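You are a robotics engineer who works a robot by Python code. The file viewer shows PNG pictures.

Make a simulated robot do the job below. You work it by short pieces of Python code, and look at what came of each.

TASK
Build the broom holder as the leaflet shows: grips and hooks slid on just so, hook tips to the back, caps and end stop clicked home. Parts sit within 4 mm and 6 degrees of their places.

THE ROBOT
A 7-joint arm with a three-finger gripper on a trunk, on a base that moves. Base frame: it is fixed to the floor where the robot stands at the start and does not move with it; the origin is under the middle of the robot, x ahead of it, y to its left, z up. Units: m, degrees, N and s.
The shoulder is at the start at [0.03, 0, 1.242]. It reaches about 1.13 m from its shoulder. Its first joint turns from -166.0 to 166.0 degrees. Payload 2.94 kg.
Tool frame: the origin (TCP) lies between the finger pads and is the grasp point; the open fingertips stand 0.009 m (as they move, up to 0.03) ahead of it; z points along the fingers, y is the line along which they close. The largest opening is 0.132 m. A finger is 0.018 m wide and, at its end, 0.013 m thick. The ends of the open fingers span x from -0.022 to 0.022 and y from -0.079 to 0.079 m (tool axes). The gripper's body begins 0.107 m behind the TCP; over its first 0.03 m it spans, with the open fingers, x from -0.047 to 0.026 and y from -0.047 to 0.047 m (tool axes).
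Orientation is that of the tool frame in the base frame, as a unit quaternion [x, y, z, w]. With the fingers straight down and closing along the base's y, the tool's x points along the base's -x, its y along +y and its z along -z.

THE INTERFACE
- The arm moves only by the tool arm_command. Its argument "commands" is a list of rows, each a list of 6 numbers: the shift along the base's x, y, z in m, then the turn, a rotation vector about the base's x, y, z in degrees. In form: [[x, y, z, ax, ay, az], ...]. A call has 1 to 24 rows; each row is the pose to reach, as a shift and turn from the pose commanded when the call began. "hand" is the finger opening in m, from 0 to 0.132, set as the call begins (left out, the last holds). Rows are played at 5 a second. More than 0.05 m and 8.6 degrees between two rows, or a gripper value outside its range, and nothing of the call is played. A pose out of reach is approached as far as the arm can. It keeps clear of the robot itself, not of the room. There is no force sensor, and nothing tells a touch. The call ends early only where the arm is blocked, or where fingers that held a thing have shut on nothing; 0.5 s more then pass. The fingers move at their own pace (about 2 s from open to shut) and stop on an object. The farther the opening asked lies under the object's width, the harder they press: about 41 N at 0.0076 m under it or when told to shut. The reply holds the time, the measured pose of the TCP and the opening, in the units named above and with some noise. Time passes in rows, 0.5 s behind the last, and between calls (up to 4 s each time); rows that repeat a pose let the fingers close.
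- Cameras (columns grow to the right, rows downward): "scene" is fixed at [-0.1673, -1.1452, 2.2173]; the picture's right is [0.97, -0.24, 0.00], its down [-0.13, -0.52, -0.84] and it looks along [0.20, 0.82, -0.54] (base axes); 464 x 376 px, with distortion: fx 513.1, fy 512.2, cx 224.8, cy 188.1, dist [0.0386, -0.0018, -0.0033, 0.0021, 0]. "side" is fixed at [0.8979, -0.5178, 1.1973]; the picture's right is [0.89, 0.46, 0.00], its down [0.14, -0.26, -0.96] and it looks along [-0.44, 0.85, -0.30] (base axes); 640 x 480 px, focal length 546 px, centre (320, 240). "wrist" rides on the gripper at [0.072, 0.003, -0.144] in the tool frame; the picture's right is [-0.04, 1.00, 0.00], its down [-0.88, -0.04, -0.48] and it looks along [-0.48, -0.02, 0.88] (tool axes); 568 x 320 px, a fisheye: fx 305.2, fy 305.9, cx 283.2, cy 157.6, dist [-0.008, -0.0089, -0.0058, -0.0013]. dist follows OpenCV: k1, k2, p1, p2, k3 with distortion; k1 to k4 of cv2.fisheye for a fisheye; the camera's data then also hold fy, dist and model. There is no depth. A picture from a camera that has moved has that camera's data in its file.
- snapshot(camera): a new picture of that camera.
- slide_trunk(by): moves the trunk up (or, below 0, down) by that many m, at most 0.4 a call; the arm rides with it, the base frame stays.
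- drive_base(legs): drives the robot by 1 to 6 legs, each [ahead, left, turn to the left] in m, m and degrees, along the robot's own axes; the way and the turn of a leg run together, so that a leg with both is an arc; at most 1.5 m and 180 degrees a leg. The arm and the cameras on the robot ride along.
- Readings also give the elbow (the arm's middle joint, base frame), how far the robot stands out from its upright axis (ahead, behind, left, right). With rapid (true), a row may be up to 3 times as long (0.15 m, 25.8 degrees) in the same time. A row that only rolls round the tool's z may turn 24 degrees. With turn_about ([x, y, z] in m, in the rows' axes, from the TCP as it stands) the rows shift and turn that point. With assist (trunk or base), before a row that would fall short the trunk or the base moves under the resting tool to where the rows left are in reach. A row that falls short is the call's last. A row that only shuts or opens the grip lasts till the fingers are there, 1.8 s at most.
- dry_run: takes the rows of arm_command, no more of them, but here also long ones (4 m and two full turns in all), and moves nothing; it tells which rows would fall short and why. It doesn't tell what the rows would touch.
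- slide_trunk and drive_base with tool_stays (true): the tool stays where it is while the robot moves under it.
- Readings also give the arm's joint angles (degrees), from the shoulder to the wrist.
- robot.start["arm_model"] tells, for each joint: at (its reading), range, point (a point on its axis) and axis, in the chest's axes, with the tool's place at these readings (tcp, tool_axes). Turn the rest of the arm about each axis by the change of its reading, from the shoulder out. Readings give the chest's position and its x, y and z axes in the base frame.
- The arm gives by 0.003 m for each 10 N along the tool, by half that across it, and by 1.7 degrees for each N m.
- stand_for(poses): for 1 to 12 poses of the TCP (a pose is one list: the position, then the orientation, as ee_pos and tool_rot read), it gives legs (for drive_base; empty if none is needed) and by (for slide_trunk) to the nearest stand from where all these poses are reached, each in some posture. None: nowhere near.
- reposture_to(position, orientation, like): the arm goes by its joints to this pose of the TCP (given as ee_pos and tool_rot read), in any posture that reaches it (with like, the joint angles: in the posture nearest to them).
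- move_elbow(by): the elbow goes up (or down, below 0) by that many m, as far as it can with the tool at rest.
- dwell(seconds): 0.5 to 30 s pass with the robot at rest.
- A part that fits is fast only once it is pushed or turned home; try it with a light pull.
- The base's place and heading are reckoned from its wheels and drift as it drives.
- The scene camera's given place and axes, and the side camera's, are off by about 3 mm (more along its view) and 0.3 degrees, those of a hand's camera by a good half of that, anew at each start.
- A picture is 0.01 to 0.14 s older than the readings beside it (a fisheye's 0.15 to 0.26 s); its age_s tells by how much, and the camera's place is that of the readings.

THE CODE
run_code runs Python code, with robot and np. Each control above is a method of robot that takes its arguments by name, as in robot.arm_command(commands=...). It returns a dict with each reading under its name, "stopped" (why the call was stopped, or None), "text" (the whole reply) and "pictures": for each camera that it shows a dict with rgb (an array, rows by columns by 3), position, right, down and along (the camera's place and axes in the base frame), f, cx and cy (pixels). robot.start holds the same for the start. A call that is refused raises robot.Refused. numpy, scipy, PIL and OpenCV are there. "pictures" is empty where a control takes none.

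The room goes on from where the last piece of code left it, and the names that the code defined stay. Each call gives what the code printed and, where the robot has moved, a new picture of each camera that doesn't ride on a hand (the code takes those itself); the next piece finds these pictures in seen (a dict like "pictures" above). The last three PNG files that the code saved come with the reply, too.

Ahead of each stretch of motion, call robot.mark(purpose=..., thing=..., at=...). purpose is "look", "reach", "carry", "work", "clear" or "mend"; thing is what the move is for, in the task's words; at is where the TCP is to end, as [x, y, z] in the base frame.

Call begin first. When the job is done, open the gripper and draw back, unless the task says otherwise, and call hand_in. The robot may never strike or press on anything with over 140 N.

Request:
begin()

```text
The code runs in /workdir/runs/start0.
time_s: 0.0
ee_pos: [0.5218, -0.1376, 1.0343]
tool_rot: [0.0, 1.0, -0.001, -0.001]
finger_gap: 0.132
joint angles: [15.7, 10.5, 30.1, 101.4, 0.1, 37.8, -15.8]
elbow: [0.2392, -0.0618, 1.606]
trunk travel left (down, up): [-0.306, 0.234]
robot x, y, heading: [-0.0008, 0.003, 0.0]
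stands out: [0.583, 0.27, 0.285, 0.27]
chest position: [0.0048, -0.0009, 1.2405]
chest axes: [[1.0, 0.0, -0.0042], [0.0, 1.0, 0.0001], [0.0042, -0.0001, 1.0]]
at 0 s; pictures: scene, side
```

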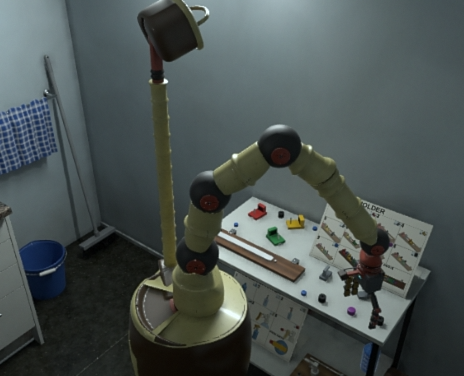

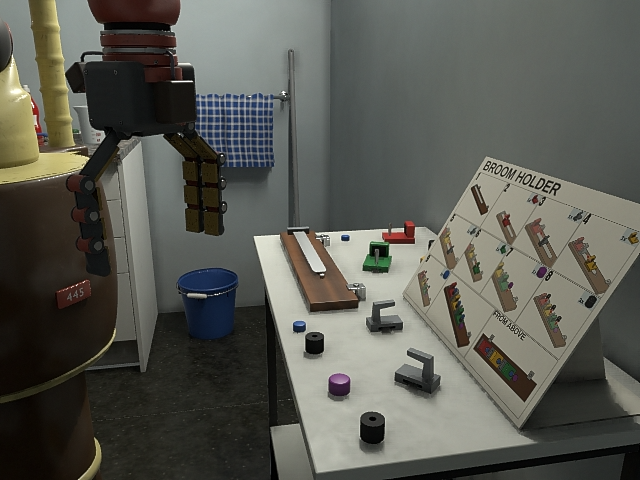

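```python
import numpy as np, cv2, json
from PIL import Image
print(robot.start.keys())
print({k:v for k,v in robot.start.items() if k not in('pictures','text')})
def save(a,n,s=1):
    im=Image.fromarray(np.asarray(a).astype(np.uint8))
    if s!=1: im=im.resize((int(im.width*s),int(im.height*s)),Image.LANCZOS)
    im.save(n)
P={}
for c in ['scene','side','wrist']:
    r=robot.snapshot(camera=c); P[c]=r['pictures'][c]
    print({k:v for k,v in P[c].items() if k!='rgb'})
    save(P[c]['rgb'],c+'.png',2.5)
```

```text
dict_keys(['stopped', 'text', 'time_s', 'ee_pos', 'tool_rot', 'finger_gap', 'joint angles', 'elbow', 'trunk travel left (down, up)', 'robot x, y, heading', 'stands out', 'chest position', 'chest axes', 'pictures', 'arm_model'])
{'stopped': None, 'time_s': 0.0, 'ee_pos': [0.5218, -0.1376, 1.0343], 'tool_rot': [0.0, 1.0, -0.001, -0.001], 'finger_gap': 0.132, 'joint angles': [15.7, 10.5, 30.1, 101.4, 0.1, 37.8, -15.8], 'elbow': [0.2392, -0.0618, 1.606], 'trunk travel left (down, up)': [-0.306, 0.234], 'robot x, y, heading': [-0.0008, 0.003, 0.0], 'stands out': [0.583, 0.27, 0.285, 0.27], 'chest position': [0.0048, -0.0009, 1.2405], 'chest axes': [[1.0, 0.0, -0.0042], [0.0, 1.0, 0.0001], [0.0042, -0.0001, 1.0]], 'arm_model': {'at': [15.71, 10.46, 30.09, 101.43, 0.07, 37.85, -15.76], 'range': [[-164.0, 164.0], [-84.0, 118.0], [-26.0, 95.0], [2.0, 147.0], [-164.0, 164.0], [-115.0, 115.0], [-172.0, 172.0]], 'point': [[0.0256, 0.0001, -0.1768], [0.0248, 0.0001, 0.0012], [0.063, -0.0109, 0.2212], [0.2327, -0.0588, 0.3648], [0.3429, -0.0897, 0.2868], [0.5103, -0.1366, 0.0664], [0.5108, -0.1366, -0.0036]], 'axis': [[0.0042, -0.0001, -1.0], [0.2708, 0.9626, 0.0011], [0.2708, 0.9626, 0.0011], [0.2708, 0.9626, 0.0011], [0.5962, -0.1668, -0.7853], [0.2717, 0.9624, 0.0018],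 [0.0073, -0.0002, -1.0]], 'slides': [False, False, False, False, False, False, False], 'tcp': [0.5122, -0.1366, -0.2016], 'tool_axes': [[-1.0, 0.0, -0.0073], [0.0, 1.0, -0.0002], [0.0073, -0.0002, -1.0]]}}
{'position': array([-0.1673, -1.1452,  2.2173]), 'right': array([ 0.9705, -0.2412,  0.    ]), 'down': array([-0.1299, -0.5227, -0.8426]), 'along': array([ 0.2032,  0.8177, -0.5386]), 'f': 513.1, 'cx': 224.8, 'cy': 188.1, 'fy': 512.2, 'dist': array([ 0.0386, -0.0018, -0.0033,  0.0021,  0.    ]), 'model': 'radial', 'age_s': 0.028}
{'position': array([ 0.8979, -0.5178,  1.1973]), 'right': array([0.8866, 0.4625, 0.    ]), 'down': array([ 0.1371, -0.2628, -0.9551]), 'along': array([-0.4418,  0.8468, -0.2964]), 'f': 546.0, 'cx': 320.0, 'cy': 240.0, 'age_s': 0.048}
{'position': array([ 0.4488, -0.1342,  1.1781]), 'right': array([0.0422, 0.9991, 0.0022]), 'down': array([ 0.8796, -0.0382,  0.4742]), 'along': array([ 0.4739, -0.0181, -0.8804]), 'f': 305.2, 'cx': 283.2, 'cy': 157.6, 'fy': 305.9, 'dist': array([-0.008 , -0.0089, -0.0058, -0.0013]), 'model': 'fisheye', 'age_s': 0.205}
at 0 s; pictures: scene.png, side.png, wrist.png
```

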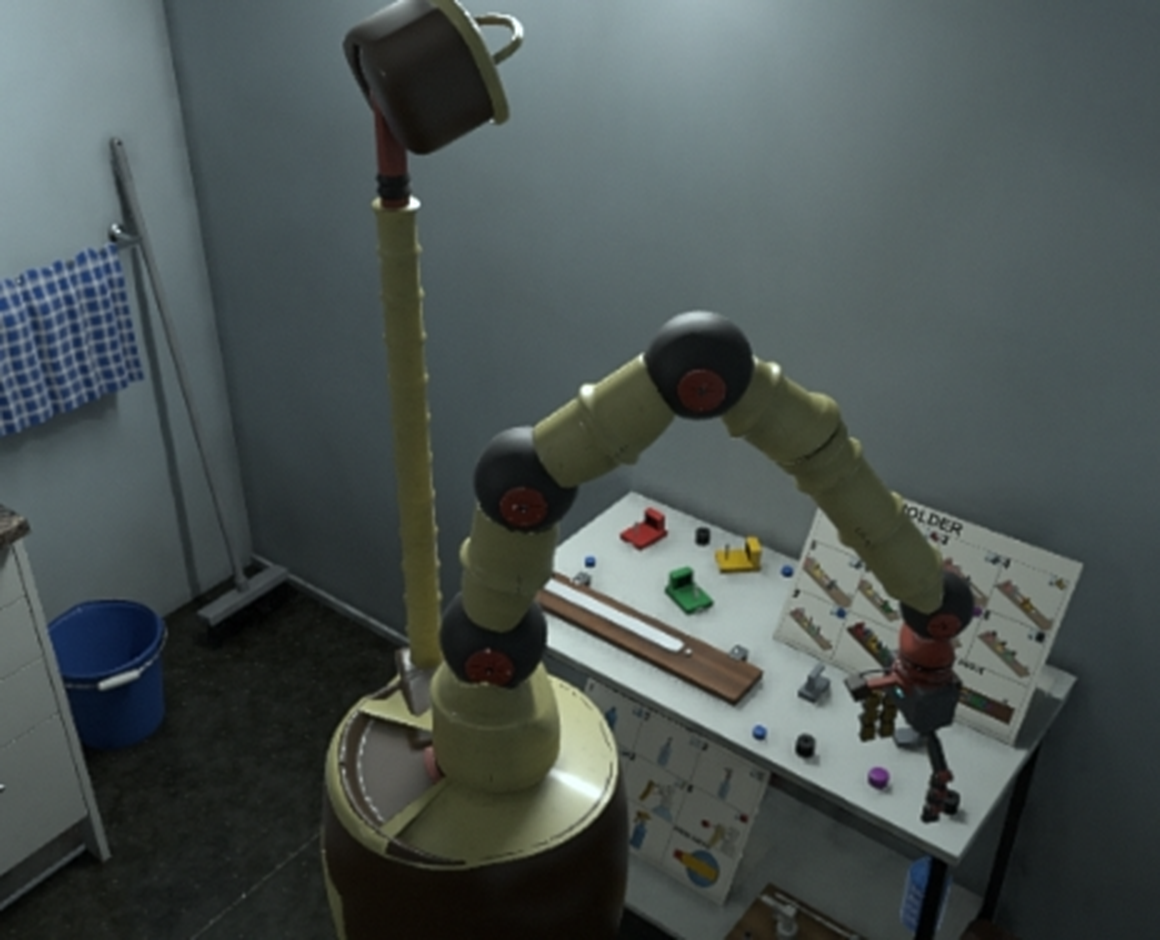

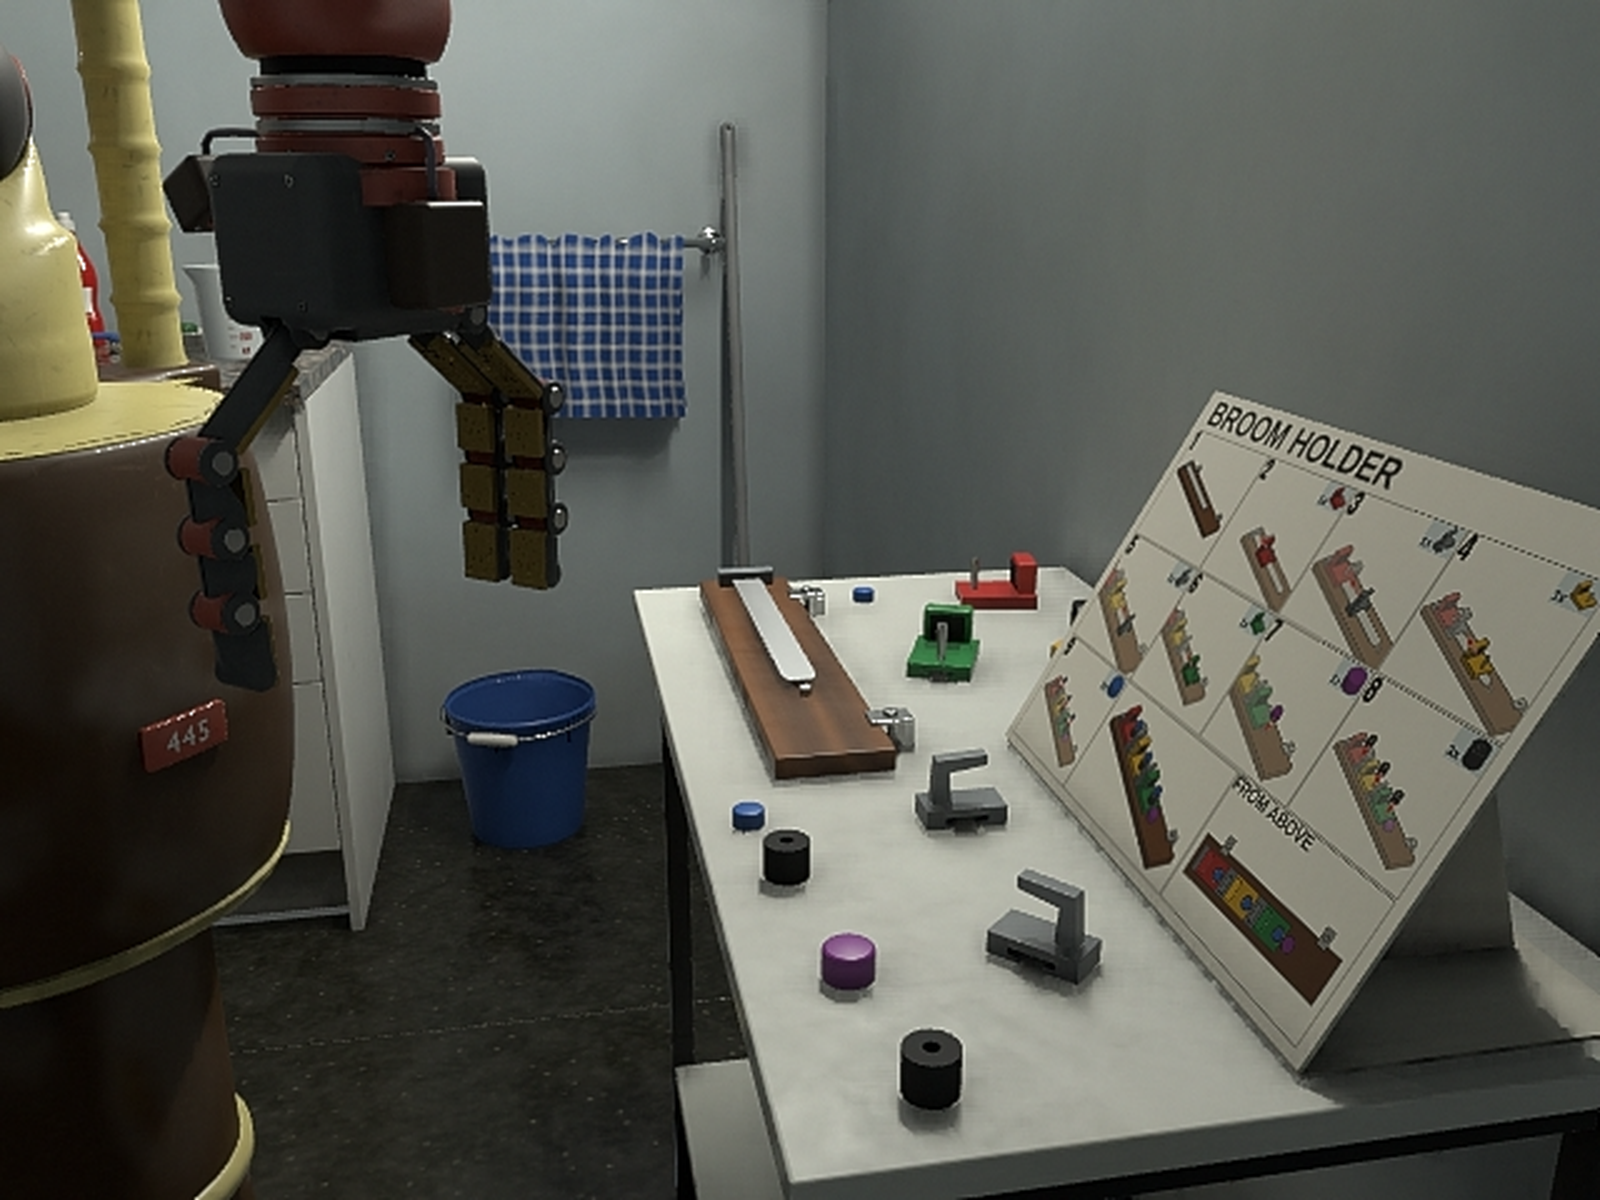

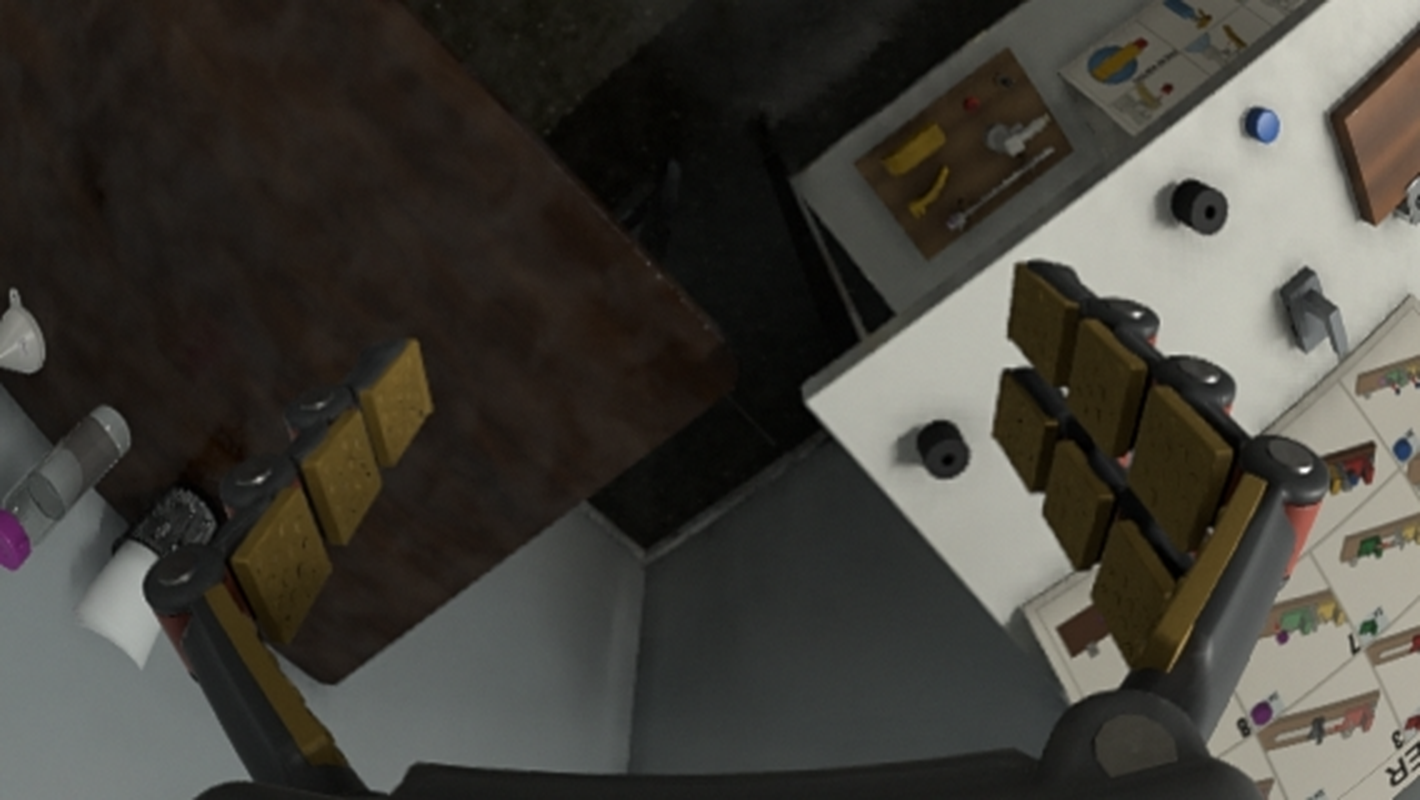

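```python
def avg(c,n=8):
    ps=[robot.snapshot(camera=c)['pictures'][c] for _ in range(n)]
    p=dict(ps[-1]); p['rgb']=np.mean([q['rgb'].astype(np.float32) for q in ps],0)
    for k in('position','right','down','along'): p[k]=np.mean([q[k] for q in ps],0)
    return p
for c in P: P[c]=avg(c,10)
P0=dict(P)
print(robot.snapshot(camera='side')['text'])
s=P['side']['rgb']
src=np.float32([[1216,391],[1690,540],[1303,1072],[1007,738]])/2.5
# top right corner: intersection
def line(a,b): return np.cross([*a,1],[*b,1])
x=np.cross(line((1216,391),(1600,511)),line((1303,1072),(1600,618))); x=x[:2]/x[2]; print(x)
src[1]=x/2.5
H=cv2.getPerspectiveTransform(src-0.3,np.float32([[0,0],[1600,0],[1600,1100],[0,1100]]))
save(np.clip(cv2.warpPerspective(s,H,(1600,1100),flags=cv2.INTER_CUBIC)*1.4,0,255),'leaf.png')
save(np.clip(s[200:460,240:480]*1.2,0,255),'c1.png',5)
save(np.clip(P['scene']['rgb'][185:350,205:440]*1.2,0,255),'c2.png',6)
```

```text
taken
[1658.11681335  529.16150417]
at 0 s; pictures: leaf.png, c1.png, c2.png
```

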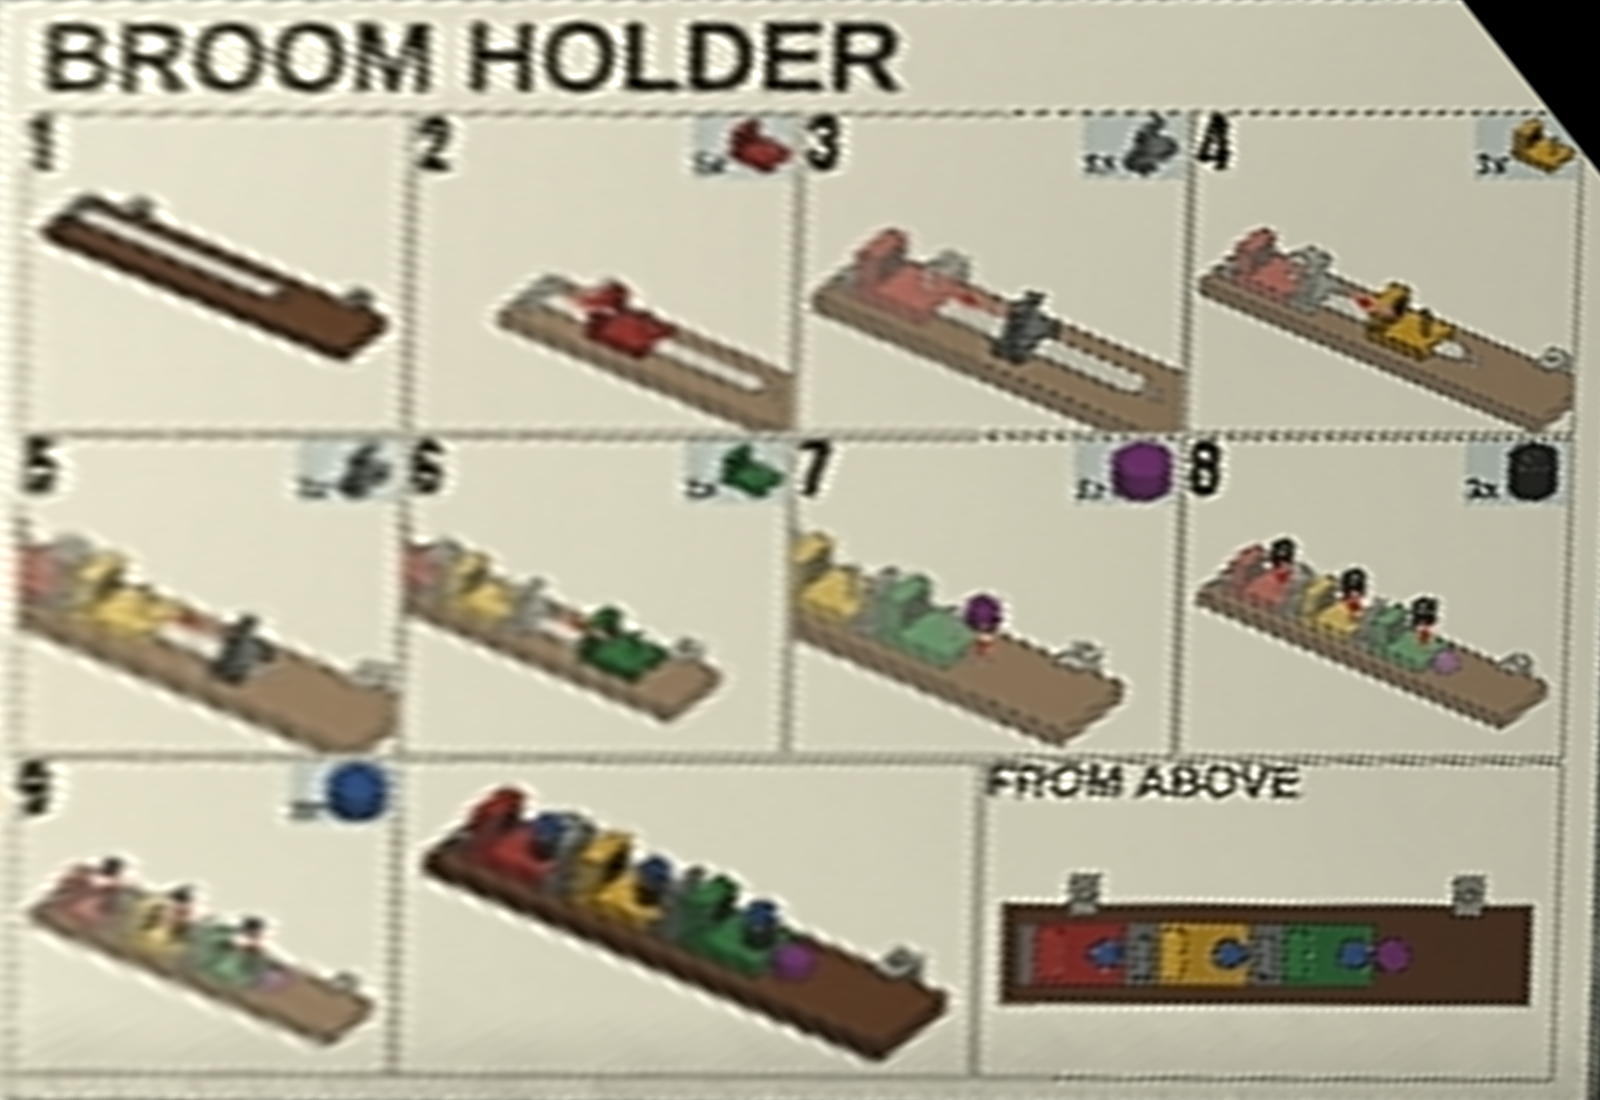

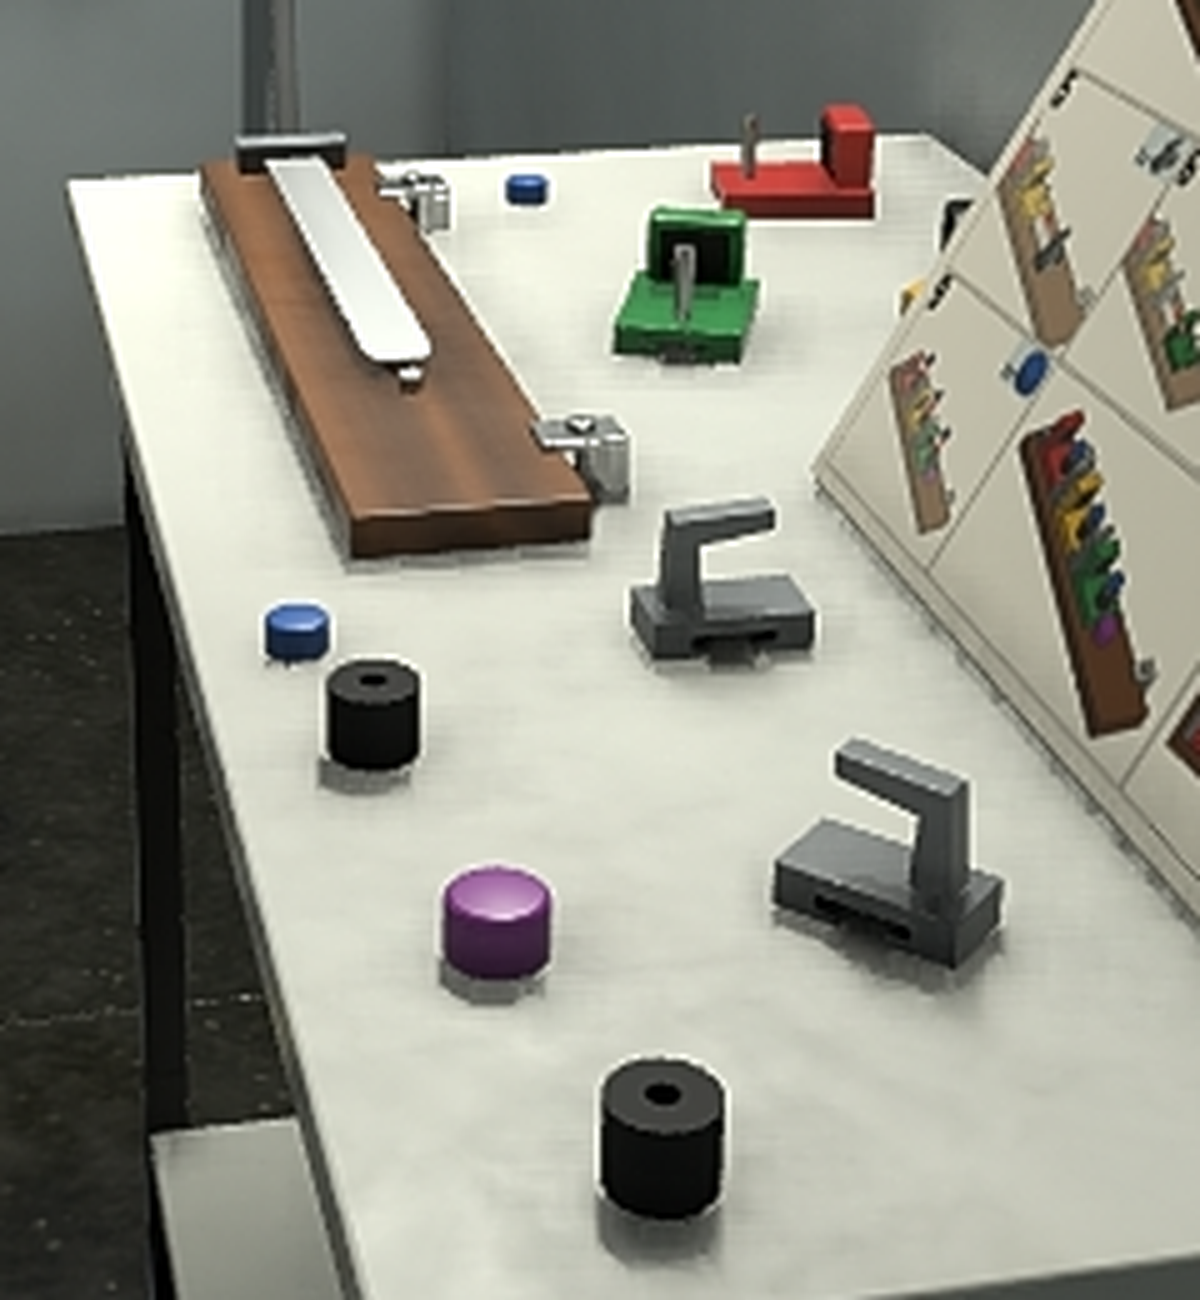

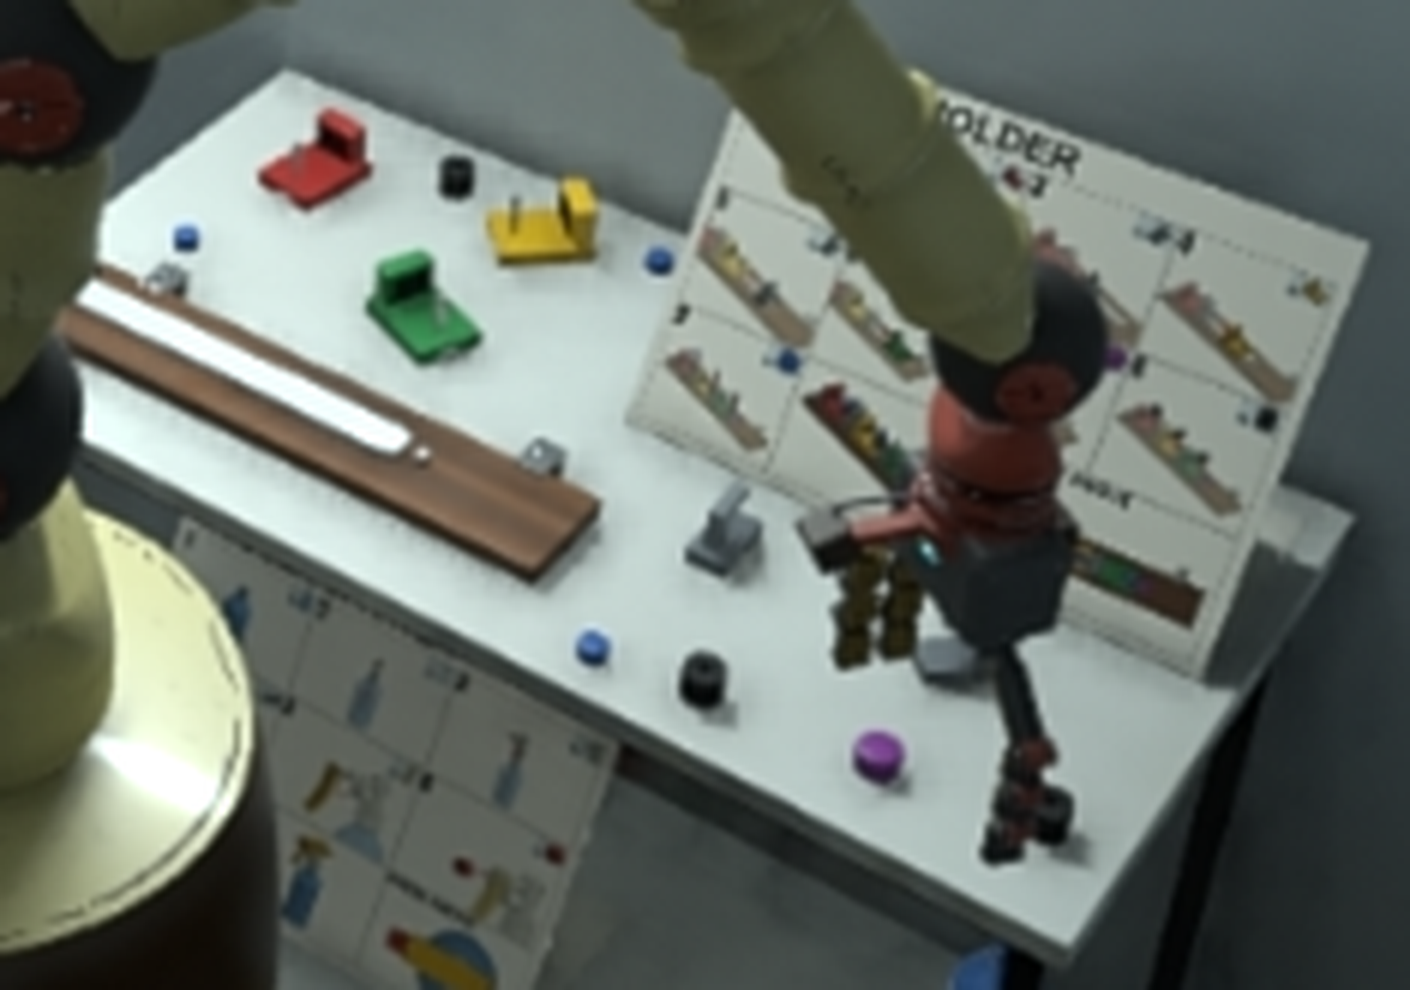

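```python
from scipy.spatial.transform import Rotation as Rot, Slerp
from scipy.optimize import least_squares
def camR(p):
    R=np.array([p['right'],p['down'],p['along']],float); U,_,V=np.linalg.svd(R); return U@V
def proj(p,X):
    X=np.asarray(X,float); sh=X.shape[:-1]; Xc=(X.reshape(-1,3)-p['position'])@camR(p).T
    fy=p.get('fy',p['f']); m=p.get('model')
    if m=='fisheye':
        r=np.hypot(Xc[:,0],Xc[:,1]); t=np.arctan2(r,Xc[:,2]); k=p['dist']
        td=t*(1+k[0]*t**2+k[1]*t**4+k[2]*t**6+k[3]*t**8); td=np.where(t>1.3,t+5,td); x=Xc[:,0]/(r+1e-12)*td; y=Xc[:,1]/(r+1e-12)*td
    else:
        x=Xc[:,0]/Xc[:,2]; y=Xc[:,1]/Xc[:,2]
        if m=='radial':
            k1,k2,p1,p2,k3=p['dist']; r2=x*x+y*y; g=1+k1*r2+k2*r2**2
            x,y=x*g+2*p1*x*y+p2*(r2+2*x*x), y*g+p1*(r2+2*y*y)+2*p2*x*y
    return np.stack([p['f']*x+p['cx'],fy*y+p['cy']],-1).reshape(*sh,2)
def ray(p,uv):
    K=np.array([[p['f'],0,p['cx']],[0,p.get('fy',p['f']),p['cy']],[0,0,1.]]); q=np.array([[uv]],float); m=p.get('model')
    if m=='fisheye': n=cv2.fisheye.undistortPoints(q,K,np.array(p['dist'],float))[0,0]
    elif m=='radial': n=cv2.undistortPoints(q,K,np.array(p['dist'],float))[0,0]
    else: n=cv2.undistortPoints(q,K,None)[0,0]
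    d=camR(p).T@np.array([*n,1]); return np.array(p['position']),d/np.linalg.norm(d)
def tri(obs):
    A=np.zeros((3,3));b=np.zeros(3)
    for p,uv in obs:
        o,d=ray(p,uv); M=np.eye(3)-np.outer(d,d); A+=M;b+=M@o
    X=np.linalg.solve(A,b)
    X=least_squares(lambda X:np.concatenate([proj(p,X)-uv for p,uv in obs]),X).x
    return X,[np.round(proj(p,X)-uv,1) for p,uv in obs]
def onz(p,uv,z):
    o,d=ray(p,uv); return o+d*(z-o[2])/d[2]
np.set_printoptions(precision=4,suppress=True,linewidth=150)
S=lambda x,y:(P0['side'],np.array([240+x/5-.5,200+y/5-.5]))
S2=lambda x,y:(P0['side'],np.array([x/2.5-.5,y/2.5-.5]))
C=lambda x,y:(P0['scene'],np.array([205+x/6-.5,185+y/6-.5]))
W=lambda x,y:(P0['wrist'],np.array([x/2.5-.5,y/2.5-.5]))
for n,o in dict(corner=[S2(790,1184),C(1070,948),W(804,400)],
 roll1=[S(373,680),C(705,663),W(1210,212)],roll2=[S(662,1094),W(948,459)],
 cap1=[S(297,616),C(593,642),W(1267,125)],purple=[S(497,893),C(880,748)],
 bcorn1=[S(353,518),C(530,568),W(1340,110)],bcorn2=[S(592,500),C(601,503)],
 stud=[S(410,372),C(422,454)],farc=[S(930,135),C(286,69)],
 redpin=[S(750,116),C(298,146)],grpin=[S(684,246),C(438,292)],cap2=[S(527,181),C(186,233)],
 leafbl=[S(815,480),C(627,422)],leafbr=[S2(1303,1072),C(1200,675)],leaftr=[S2(1658,529),C(1370,243)]).items():
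    print(n,*tri(o))
```

```text
corner [ 0.6674 -0.086   0.7818] [array([ 0.2, -0.4]), array([0.5, 1.3]), array([ 0.1, -0.2])]
roll1 [0.5393 0.1524 0.8087] [array([ 0.8, -0.8]), array([0.6, 2. ]), array([-0. , -0.6])]
roll2 [ 0.6974 -0.0009  0.8071] [array([ 0.3, -0.3]), array([-0.4, -0.4])]
cap1 [0.4839 0.2015 0.7963] [array([ 0.5, -0.5]), array([0.5, 1.4]), array([ 0.2, -0.4])]
purple [0.6193 0.0723 0.7992] [array([ 0.2, -0.3]), array([-0.2,  1. ])]
bcorn1 [0.4647 0.2727 0.7985] [array([-0.4,  0.4]), array([-0. ,  1.9]), array([1.3, 0.5])]
bcorn2 [0.5354 0.327  0.8   ] [array([ 0.2, -0.3]), array([-0.2,  0.7])]
stud [0.4276 0.3918 0.8095] [array([ 0.4, -0.5]), array([-0.3,  1.2])]
farc [0.4834 0.9133 0.785 ] [array([ 0.5, -0.6]), array([-0.6,  1.3])]
redpin [0.4407 0.7388 0.8328] [array([ 0.4, -0.5]), array([-0.5,  1.1])]
grpin [0.4866 0.5366 0.8298] [array([ 0.5, -0.6]), array([-0.5,  1.5])]
cap2 [0.3385 0.6945 0.7966] [array([ 0.5, -0.6]), array([-0.5,  1.4])]
leafbl [0.5903 0.4158 0.7856] [array([ 0.4, -0.5]), array([-0.4,  1.2])]
leafbr [0.8528 0.0939 0.7846] [array([ 0.3, -0.3]), array([-0.4,  1.3])]
leaftr [0.9634 0.1806 1.0485] [array([ 0.3, -0.3]), array([-1. ,  1.3])]
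at 0 s; pictures: none, as the robot has not moved
```

```python
TH=np.radians(-51.0)
def setframe(th,o):
    global U,V,O,RT,TH
    TH=th;U=np.array([np.cos(th),np.sin(th),0]);V=np.array([-np.sin(th),np.cos(th),0]);O=np.array(o,float);RT=np.array([U,V,[0,0,1]]).T
setframe(TH,[0.4276,0.3918,0])
def T2B(x): return np.asarray(x,float)@RT.T+O
def B2T(x): return (np.asarray(x,float)-O)@RT
def ortho(p,z,u0,u1,v0,v1,res=0.0007,grid=0.05,gain=1.0,name=None):
    us=np.arange(u0,u1,res);vs=np.arange(v1,v0,-res); uu,vv=np.meshgrid(us,vs)
    uv=proj(p,T2B(np.stack([uu,vv,np.full_like(uu,z)],-1))).astype(np.float32)
    im=np.clip(cv2.remap(np.asarray(p['rgb'],np.float32),uv[...,0],uv[...,1],cv2.INTER_CUBIC)*gain,0,255).astype(np.uint8)
    if grid:
        ov=im.copy()
        for u in np.arange(np.ceil(u0/grid)*grid,u1,grid):
            x=int(round((u-u0)/res)); cv2.line(ov,(x,0),(x,im.shape[0]),(0,255,255),1); cv2.putText(im,'%d'%round(u*1000),(x+2,12),0,0.45,(255,0,255),1);cv2.putText(ov,'%d'%round(u*1000),(x+2,12),0,0.45,(255,0,255),1)
        for v in np.arange(np.ceil(v0/grid)*grid,v1,grid):
            y=int(round((v1-v)/res)); cv2.line(ov,(0,y),(im.shape[1],y),(0,255,255),1); cv2.putText(im,'%d'%round(v*1000),(2,y-2),0,0.45,(255,0,255),1);cv2.putText(ov,'%d'%round(v*1000),(2,y-2),0,0.45,(255,0,255),1)
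        im=cv2.addWeighted(im,0.7,ov,0.3,0)
    if name: save(im,name)
    return im
ortho(P0['scene'],0.795,-0.45,0.62,-0.15,0.45,name='o1.png')
ortho(P0['side'],0.799,-0.45,0.62,-0.15,0.45,name='o2.png')
print(B2T([0,0,0]),B2T(robot.start['ee_pos']),B2T(P0['side']['position']),B2T([[0.5903,0.4158,0.7856],[0.8528,0.0939,0.7846],[0.9634,0.1806,1.0485]]))
```

```text
[ 0.0354 -0.5789  0.    ] [ 0.4707 -0.26    1.0343] [ 1.0029 -0.2069  1.1973] [[0.0837 0.1415 0.7856]
 [0.4991 0.143  0.7846]
 [0.5013 0.2835 1.0485]]
at 0 s; pictures: o1.png, o2.png
```

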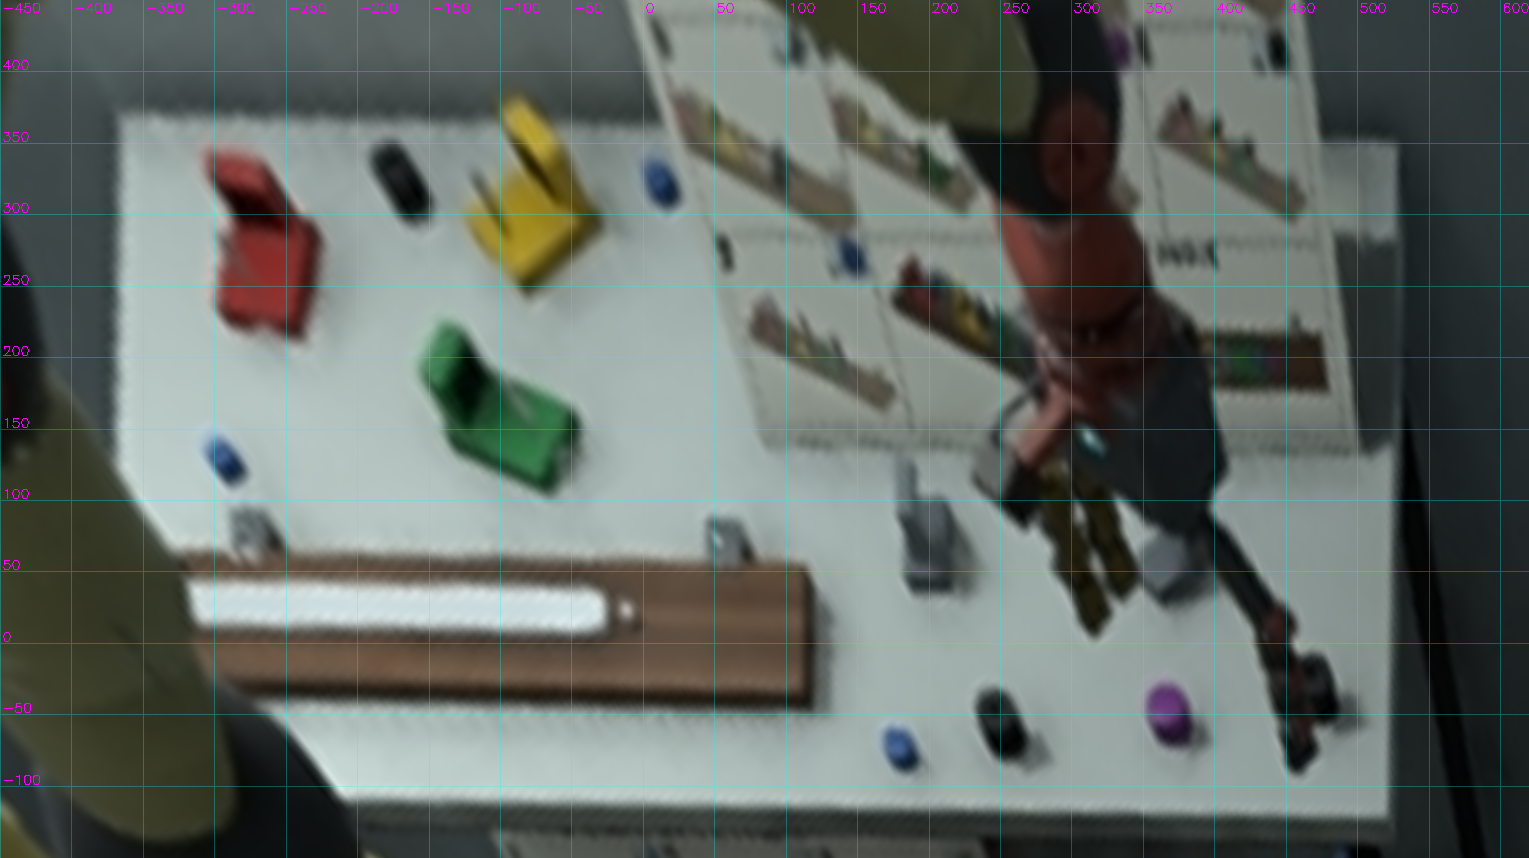

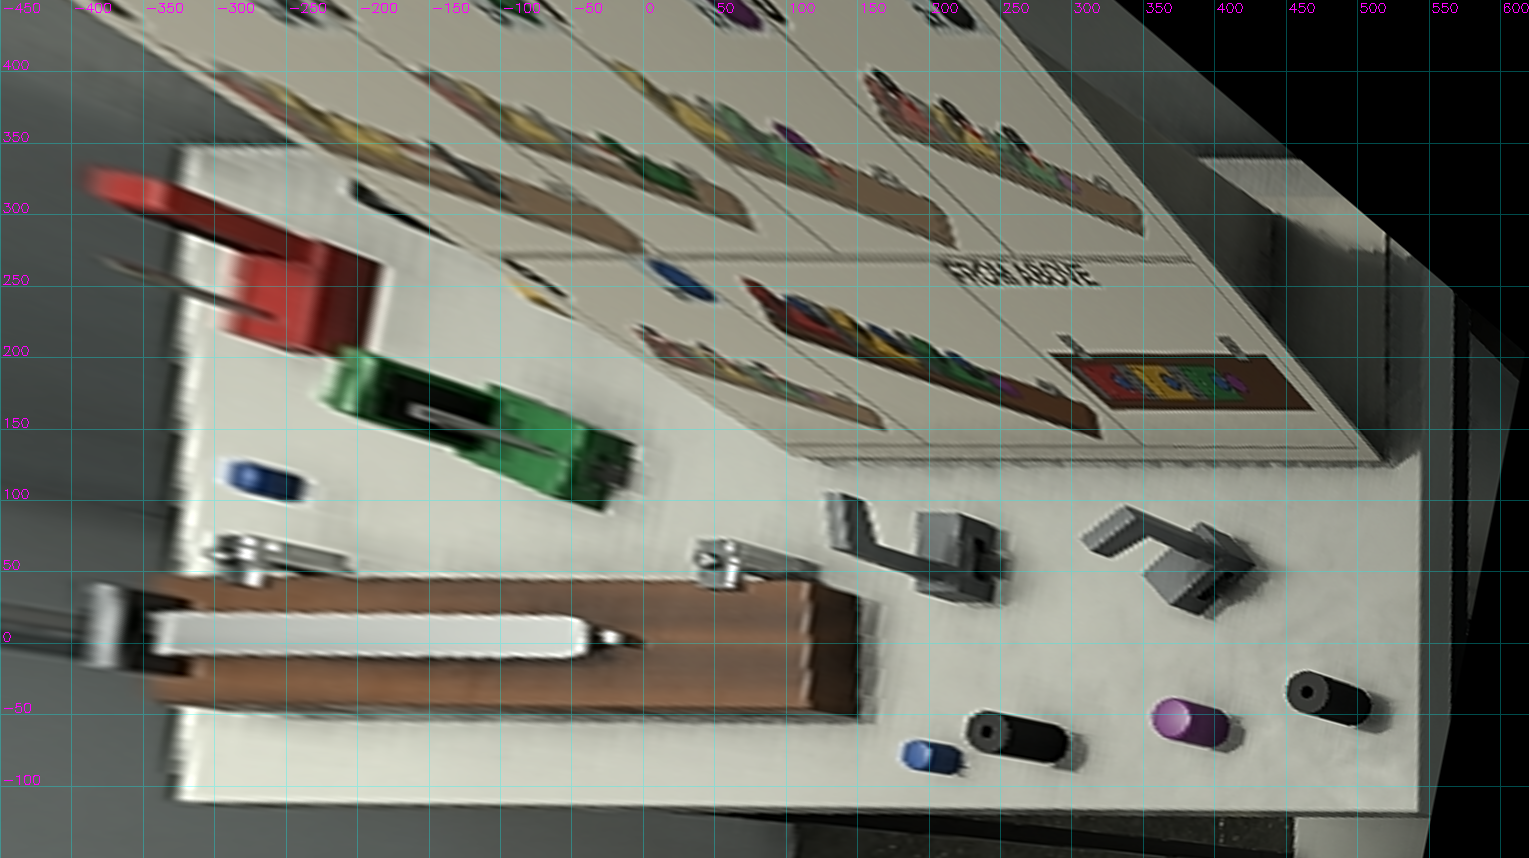

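```python
def Rtool(psi):
    a=np.radians(psi)+TH; x=np.array([np.cos(a),np.sin(a),0]); z=np.array([0,0,-1.]); return Rot.from_matrix(np.array([x,np.cross(z,x),z]).T)
def pose(u,v,z,psi): return [*map(float,T2B([u,v,z])),*map(float,Rtool(psi).as_quat())]
ps=[pose(-0.26,0.25,0.815,-100),pose(-0.07,0.28,0.815,-140),pose(-0.15,0.29,0.815,-90),pose(0.015,0.31,0.81,-90),pose(0.475,-0.037,0.815,-60),pose(0.02,0,0.83,0),pose(-0.28,0,0.83,0),pose(0.38,0.055,0.815,-50),pose(0.183,-0.076,0.81,0)]
r=robot.stand_for(poses=ps); print(r['text'])
save(np.clip(P0['side']['rgb'][0:300,40:260]*1.8,0,255),'c1.png',5)
save(np.clip(P0['wrist']['rgb']*1.6,0,255),'c2.png',3)
```

```text
legs: [[0.075, 0.225, 0.0]]
by: 0.0
at 0 s; pictures: scene, side, c1.png, c2.png
```

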